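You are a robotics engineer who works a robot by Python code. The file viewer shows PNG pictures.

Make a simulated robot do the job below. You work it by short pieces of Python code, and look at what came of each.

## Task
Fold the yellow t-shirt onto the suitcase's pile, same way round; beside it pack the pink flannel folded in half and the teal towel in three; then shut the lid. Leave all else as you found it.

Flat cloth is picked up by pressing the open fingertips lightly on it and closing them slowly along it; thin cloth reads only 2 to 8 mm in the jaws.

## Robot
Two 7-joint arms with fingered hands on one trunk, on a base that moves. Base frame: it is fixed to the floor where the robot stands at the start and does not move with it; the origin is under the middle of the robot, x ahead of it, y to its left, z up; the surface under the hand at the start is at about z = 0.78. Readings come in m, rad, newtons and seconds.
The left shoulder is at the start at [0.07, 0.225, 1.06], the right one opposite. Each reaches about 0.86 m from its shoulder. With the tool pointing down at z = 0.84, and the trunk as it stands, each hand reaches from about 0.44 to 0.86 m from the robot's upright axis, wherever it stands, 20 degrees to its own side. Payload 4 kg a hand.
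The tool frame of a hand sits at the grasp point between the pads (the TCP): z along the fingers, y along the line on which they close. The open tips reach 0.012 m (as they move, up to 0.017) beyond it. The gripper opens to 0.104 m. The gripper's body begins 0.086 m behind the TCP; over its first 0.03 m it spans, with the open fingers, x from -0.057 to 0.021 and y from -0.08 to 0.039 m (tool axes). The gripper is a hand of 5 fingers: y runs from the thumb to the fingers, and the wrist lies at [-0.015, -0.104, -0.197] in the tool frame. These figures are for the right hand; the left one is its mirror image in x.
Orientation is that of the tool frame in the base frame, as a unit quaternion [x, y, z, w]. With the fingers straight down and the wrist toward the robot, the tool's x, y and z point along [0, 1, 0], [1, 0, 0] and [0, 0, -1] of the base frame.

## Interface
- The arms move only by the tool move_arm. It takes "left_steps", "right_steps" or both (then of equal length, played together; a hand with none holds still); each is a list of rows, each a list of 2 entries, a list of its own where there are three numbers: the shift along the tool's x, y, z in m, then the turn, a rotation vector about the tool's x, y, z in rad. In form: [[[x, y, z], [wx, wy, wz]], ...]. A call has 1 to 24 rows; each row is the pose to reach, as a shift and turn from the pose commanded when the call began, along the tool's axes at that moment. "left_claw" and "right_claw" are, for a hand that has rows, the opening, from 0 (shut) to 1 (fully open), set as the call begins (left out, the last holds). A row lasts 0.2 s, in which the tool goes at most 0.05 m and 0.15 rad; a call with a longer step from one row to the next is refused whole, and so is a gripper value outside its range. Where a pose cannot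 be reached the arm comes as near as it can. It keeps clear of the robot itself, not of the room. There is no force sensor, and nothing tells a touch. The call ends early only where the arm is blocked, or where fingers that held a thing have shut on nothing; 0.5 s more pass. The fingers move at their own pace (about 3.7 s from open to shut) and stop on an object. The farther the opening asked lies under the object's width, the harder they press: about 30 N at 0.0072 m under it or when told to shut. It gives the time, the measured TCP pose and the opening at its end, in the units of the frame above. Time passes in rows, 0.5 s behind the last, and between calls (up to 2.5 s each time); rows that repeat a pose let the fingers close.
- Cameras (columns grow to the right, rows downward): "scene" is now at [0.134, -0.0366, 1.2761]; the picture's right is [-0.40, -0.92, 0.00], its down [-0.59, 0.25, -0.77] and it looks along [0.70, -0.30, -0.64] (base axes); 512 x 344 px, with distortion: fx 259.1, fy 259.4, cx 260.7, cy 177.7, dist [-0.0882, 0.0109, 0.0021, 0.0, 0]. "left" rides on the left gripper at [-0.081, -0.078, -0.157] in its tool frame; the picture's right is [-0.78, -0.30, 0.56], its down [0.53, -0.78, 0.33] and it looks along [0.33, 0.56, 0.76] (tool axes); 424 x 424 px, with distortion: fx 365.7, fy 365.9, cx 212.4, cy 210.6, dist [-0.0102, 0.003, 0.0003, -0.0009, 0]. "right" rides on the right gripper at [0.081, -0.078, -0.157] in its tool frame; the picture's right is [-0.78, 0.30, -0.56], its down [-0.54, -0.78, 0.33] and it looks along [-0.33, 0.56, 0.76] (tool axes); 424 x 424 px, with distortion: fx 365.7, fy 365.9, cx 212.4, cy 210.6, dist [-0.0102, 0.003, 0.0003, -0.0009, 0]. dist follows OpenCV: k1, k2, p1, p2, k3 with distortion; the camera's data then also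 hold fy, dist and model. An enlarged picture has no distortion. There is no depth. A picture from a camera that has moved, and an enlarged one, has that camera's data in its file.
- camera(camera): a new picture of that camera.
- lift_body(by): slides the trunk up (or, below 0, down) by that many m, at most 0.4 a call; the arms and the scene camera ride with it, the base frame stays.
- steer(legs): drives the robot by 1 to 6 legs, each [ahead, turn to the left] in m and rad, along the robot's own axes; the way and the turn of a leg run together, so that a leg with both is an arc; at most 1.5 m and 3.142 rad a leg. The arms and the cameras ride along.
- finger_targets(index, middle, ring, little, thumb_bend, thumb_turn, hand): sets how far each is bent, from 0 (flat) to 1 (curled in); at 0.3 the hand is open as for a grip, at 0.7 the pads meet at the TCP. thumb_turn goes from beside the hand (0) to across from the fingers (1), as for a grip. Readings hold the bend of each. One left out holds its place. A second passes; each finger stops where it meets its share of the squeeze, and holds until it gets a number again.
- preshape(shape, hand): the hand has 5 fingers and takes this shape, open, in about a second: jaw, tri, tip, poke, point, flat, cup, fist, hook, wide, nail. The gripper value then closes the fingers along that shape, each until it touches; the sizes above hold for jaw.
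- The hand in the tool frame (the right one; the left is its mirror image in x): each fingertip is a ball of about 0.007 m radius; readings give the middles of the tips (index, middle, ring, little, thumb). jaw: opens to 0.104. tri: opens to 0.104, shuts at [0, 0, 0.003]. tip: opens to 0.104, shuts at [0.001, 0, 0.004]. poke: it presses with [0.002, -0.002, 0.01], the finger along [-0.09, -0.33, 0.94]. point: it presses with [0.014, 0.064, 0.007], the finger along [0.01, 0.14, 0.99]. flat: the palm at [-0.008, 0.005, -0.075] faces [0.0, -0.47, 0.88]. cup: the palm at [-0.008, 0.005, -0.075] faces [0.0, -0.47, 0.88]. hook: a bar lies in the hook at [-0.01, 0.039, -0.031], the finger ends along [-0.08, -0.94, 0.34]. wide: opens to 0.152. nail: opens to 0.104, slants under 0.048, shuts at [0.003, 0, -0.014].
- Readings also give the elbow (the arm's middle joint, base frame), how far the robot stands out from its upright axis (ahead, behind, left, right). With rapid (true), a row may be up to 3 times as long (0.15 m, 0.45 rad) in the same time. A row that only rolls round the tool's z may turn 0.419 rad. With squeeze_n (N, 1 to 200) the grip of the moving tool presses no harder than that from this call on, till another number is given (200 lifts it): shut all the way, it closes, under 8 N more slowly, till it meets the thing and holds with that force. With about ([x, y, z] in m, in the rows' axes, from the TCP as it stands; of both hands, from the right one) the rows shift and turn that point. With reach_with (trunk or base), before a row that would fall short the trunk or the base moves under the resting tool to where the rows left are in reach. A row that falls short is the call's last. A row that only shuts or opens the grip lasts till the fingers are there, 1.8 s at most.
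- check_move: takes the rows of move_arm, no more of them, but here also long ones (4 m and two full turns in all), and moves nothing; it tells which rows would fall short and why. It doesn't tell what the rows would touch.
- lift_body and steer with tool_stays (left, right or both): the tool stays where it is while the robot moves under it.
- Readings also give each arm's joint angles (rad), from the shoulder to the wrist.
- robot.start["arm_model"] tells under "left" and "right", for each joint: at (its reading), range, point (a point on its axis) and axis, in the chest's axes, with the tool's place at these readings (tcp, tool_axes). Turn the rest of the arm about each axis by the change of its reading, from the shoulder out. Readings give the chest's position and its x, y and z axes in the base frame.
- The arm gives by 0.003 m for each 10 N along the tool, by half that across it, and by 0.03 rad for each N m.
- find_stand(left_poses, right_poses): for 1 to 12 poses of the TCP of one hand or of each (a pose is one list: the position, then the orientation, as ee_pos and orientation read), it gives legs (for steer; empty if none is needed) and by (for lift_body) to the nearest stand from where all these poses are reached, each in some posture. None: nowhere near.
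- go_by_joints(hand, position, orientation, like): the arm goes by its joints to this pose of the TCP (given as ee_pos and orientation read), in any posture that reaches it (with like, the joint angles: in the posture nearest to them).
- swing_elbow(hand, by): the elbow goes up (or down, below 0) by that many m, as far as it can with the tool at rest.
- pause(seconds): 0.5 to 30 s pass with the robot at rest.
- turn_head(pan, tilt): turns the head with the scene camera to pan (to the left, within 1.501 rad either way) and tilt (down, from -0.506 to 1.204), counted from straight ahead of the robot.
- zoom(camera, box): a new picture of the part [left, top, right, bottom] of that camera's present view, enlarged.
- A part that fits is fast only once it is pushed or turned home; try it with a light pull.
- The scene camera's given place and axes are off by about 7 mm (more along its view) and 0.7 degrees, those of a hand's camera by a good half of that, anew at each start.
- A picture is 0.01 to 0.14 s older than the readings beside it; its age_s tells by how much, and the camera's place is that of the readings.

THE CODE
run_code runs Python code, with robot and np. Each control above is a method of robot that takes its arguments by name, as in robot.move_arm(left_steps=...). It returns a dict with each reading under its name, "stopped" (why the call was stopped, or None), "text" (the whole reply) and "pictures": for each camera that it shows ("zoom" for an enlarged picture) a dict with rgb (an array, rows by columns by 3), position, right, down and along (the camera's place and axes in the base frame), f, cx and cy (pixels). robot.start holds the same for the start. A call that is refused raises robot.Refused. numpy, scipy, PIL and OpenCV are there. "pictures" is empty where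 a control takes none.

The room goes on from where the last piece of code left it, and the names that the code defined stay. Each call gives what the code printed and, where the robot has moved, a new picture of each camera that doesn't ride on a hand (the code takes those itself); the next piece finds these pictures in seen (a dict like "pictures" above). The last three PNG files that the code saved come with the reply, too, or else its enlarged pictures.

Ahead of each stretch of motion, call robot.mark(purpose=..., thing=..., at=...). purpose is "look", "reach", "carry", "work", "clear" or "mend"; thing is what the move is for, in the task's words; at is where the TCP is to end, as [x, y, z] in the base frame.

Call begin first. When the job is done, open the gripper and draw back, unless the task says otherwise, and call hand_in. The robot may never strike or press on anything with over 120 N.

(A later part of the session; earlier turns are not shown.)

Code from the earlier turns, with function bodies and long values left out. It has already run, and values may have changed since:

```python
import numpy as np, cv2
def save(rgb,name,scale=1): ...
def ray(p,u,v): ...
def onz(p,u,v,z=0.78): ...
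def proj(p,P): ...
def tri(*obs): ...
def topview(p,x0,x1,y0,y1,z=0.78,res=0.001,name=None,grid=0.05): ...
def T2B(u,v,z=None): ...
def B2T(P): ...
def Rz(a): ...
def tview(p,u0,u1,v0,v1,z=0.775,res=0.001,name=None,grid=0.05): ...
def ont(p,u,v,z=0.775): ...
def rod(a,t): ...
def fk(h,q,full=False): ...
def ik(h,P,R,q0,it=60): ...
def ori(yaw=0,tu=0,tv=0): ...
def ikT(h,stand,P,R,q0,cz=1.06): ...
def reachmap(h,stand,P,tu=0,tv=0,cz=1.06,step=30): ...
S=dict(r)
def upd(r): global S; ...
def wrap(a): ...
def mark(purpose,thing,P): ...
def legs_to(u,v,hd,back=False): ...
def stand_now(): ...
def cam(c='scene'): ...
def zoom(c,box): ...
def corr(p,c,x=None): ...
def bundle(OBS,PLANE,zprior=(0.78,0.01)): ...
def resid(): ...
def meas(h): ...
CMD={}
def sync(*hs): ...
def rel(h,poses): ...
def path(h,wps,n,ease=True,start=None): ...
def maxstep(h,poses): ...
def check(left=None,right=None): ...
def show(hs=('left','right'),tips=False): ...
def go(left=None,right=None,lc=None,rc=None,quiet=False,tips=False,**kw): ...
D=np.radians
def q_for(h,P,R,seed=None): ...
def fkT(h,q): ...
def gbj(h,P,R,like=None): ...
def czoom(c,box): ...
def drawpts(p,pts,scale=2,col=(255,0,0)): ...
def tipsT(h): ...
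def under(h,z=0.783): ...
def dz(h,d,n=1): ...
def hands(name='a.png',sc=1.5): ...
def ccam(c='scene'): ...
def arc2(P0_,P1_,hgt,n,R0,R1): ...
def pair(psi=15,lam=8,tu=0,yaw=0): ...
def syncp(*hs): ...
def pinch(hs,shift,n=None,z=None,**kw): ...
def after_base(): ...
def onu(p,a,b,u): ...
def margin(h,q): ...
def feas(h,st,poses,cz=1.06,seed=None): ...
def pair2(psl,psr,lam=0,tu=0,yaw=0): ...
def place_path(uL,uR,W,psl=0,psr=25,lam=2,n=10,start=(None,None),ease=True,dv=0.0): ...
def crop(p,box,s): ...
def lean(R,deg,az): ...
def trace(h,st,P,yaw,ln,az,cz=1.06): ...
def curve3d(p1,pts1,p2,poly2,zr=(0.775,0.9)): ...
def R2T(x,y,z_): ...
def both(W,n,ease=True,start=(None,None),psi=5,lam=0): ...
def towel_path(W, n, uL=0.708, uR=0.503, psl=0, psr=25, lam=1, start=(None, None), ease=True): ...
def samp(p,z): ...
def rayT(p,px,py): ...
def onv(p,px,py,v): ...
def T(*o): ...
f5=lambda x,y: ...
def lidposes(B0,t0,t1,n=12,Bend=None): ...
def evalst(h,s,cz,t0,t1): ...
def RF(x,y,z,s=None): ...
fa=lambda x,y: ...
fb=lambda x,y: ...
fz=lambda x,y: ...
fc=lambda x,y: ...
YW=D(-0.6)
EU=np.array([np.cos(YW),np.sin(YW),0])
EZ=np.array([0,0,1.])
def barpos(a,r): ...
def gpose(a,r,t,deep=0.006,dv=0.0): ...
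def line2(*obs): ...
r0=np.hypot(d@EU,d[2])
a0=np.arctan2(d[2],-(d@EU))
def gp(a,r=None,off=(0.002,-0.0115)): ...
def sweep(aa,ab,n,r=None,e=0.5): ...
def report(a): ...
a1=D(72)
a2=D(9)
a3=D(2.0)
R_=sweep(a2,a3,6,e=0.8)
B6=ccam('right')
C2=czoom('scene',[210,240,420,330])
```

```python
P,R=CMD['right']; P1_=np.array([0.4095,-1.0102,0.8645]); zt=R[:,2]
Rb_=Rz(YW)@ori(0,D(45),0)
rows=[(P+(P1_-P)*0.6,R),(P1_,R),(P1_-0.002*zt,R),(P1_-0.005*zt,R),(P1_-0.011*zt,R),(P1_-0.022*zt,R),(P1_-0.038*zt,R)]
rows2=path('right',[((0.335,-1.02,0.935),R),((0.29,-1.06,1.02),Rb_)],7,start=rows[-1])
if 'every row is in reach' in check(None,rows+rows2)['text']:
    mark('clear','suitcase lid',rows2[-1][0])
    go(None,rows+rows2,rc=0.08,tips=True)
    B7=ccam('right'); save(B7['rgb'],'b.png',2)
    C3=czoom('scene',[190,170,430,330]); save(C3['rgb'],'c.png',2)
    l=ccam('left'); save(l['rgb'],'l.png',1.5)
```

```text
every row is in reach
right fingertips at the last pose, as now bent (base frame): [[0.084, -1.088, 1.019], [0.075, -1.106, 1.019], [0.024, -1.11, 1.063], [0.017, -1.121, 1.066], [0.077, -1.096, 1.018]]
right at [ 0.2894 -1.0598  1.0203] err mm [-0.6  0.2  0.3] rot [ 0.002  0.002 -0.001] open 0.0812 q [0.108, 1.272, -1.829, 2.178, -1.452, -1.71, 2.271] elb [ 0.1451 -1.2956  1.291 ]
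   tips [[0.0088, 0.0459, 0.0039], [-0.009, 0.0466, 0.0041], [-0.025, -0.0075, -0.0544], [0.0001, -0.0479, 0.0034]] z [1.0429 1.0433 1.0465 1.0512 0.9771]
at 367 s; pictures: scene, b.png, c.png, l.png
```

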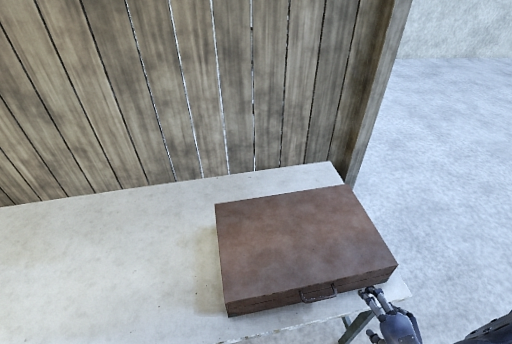

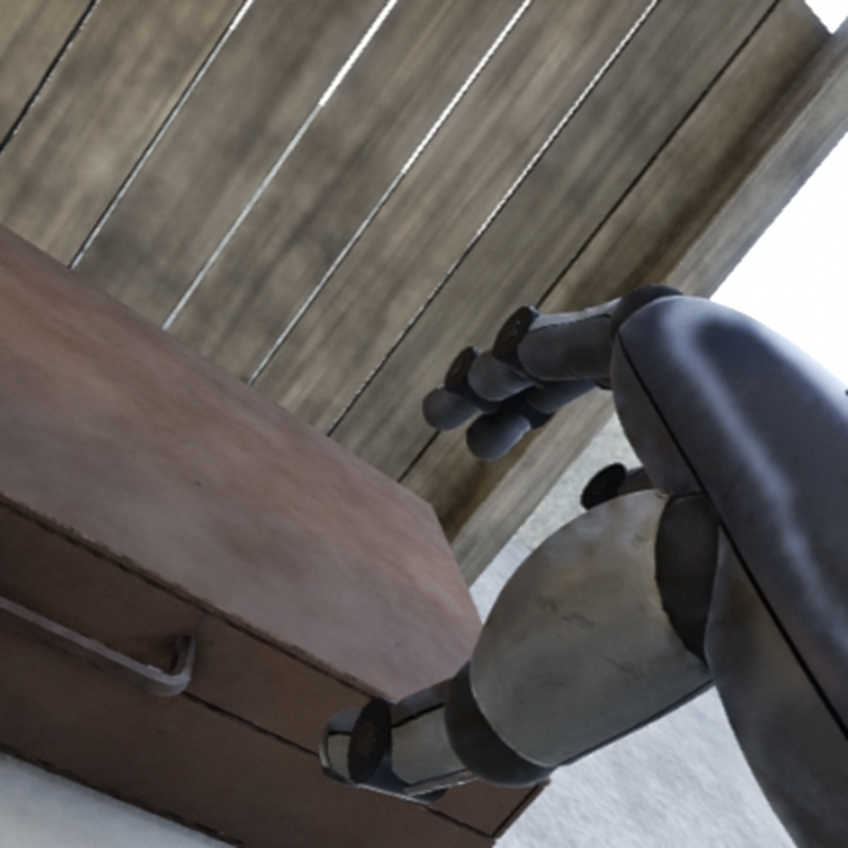

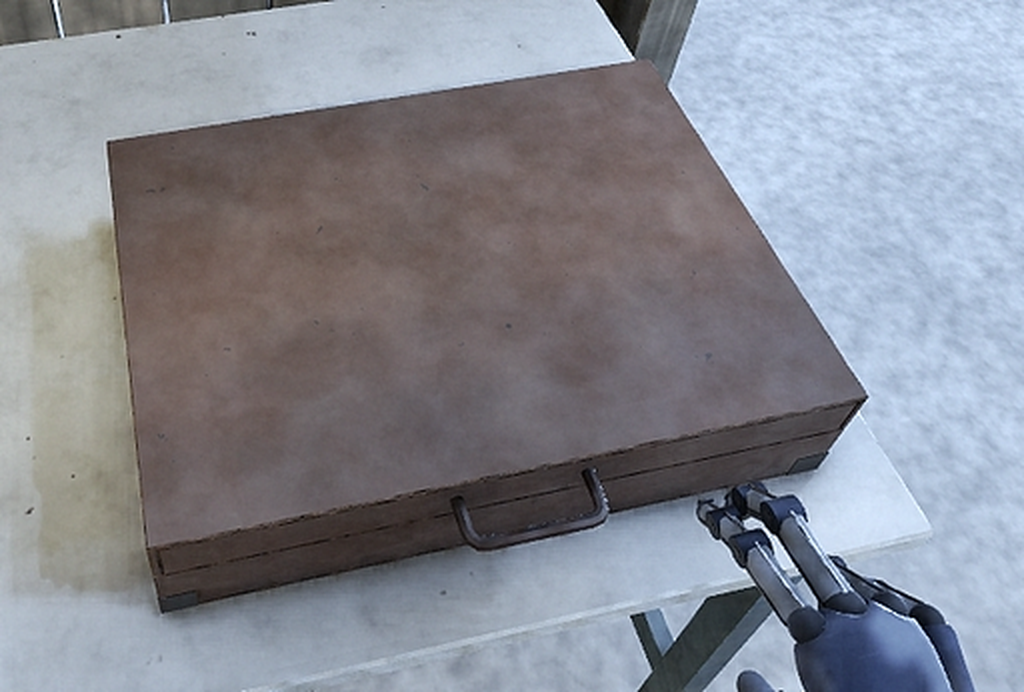

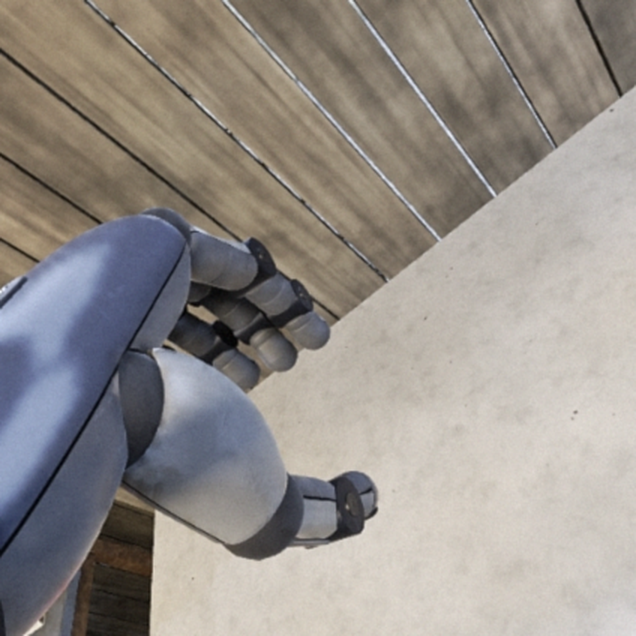

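```python
for n_,px in [('FL foot',(161,612)),('FR foot',(818,468))]: print(n_,ont(C3,px[0]/2,px[1]/2,0.7815))
a=czoom('right',[60,310,160,410]); b=czoom('right',[200,360,290,424]); save(np.hstack([a['rgb'],b['rgb']]),'q.png',1.5)
for px in [(0,0)]: pass
print(S['left_opening'],S['right_opening'])
```

```text
FL foot [ 0.4338 -0.7408  0.7815]
FR foot [ 0.427  -1.2813  0.7815]
0.049 0.0812
at 367 s; pictures: q.png
```

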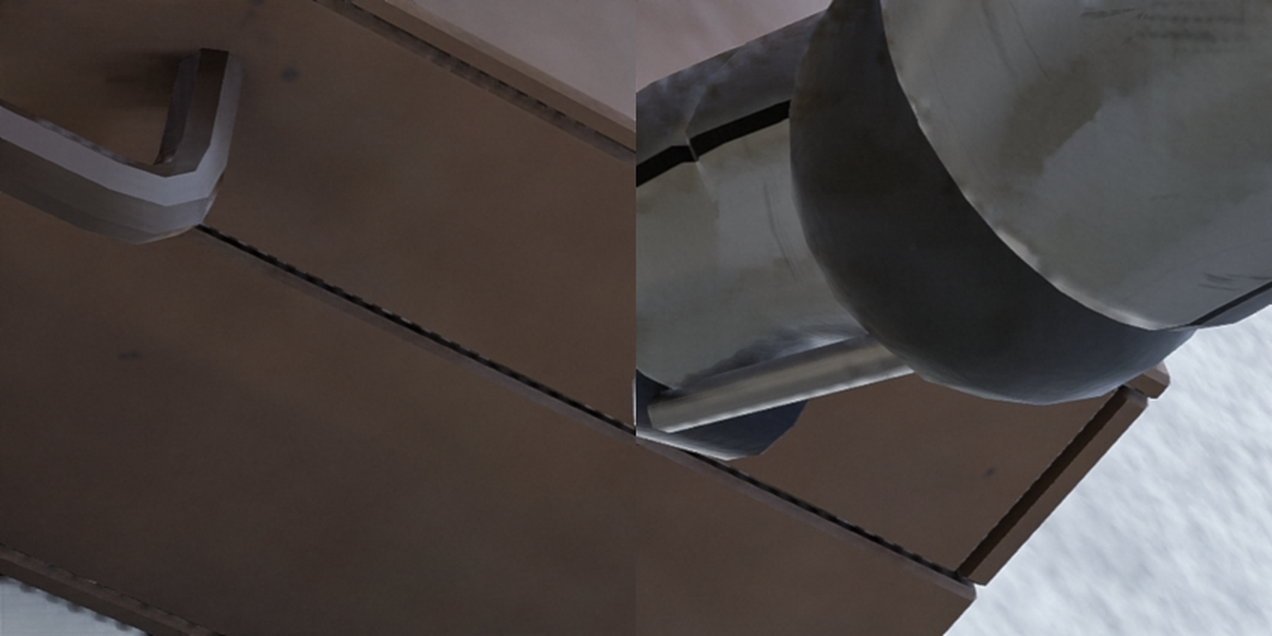

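Request:
hand_in()

```text
Handed in.
```

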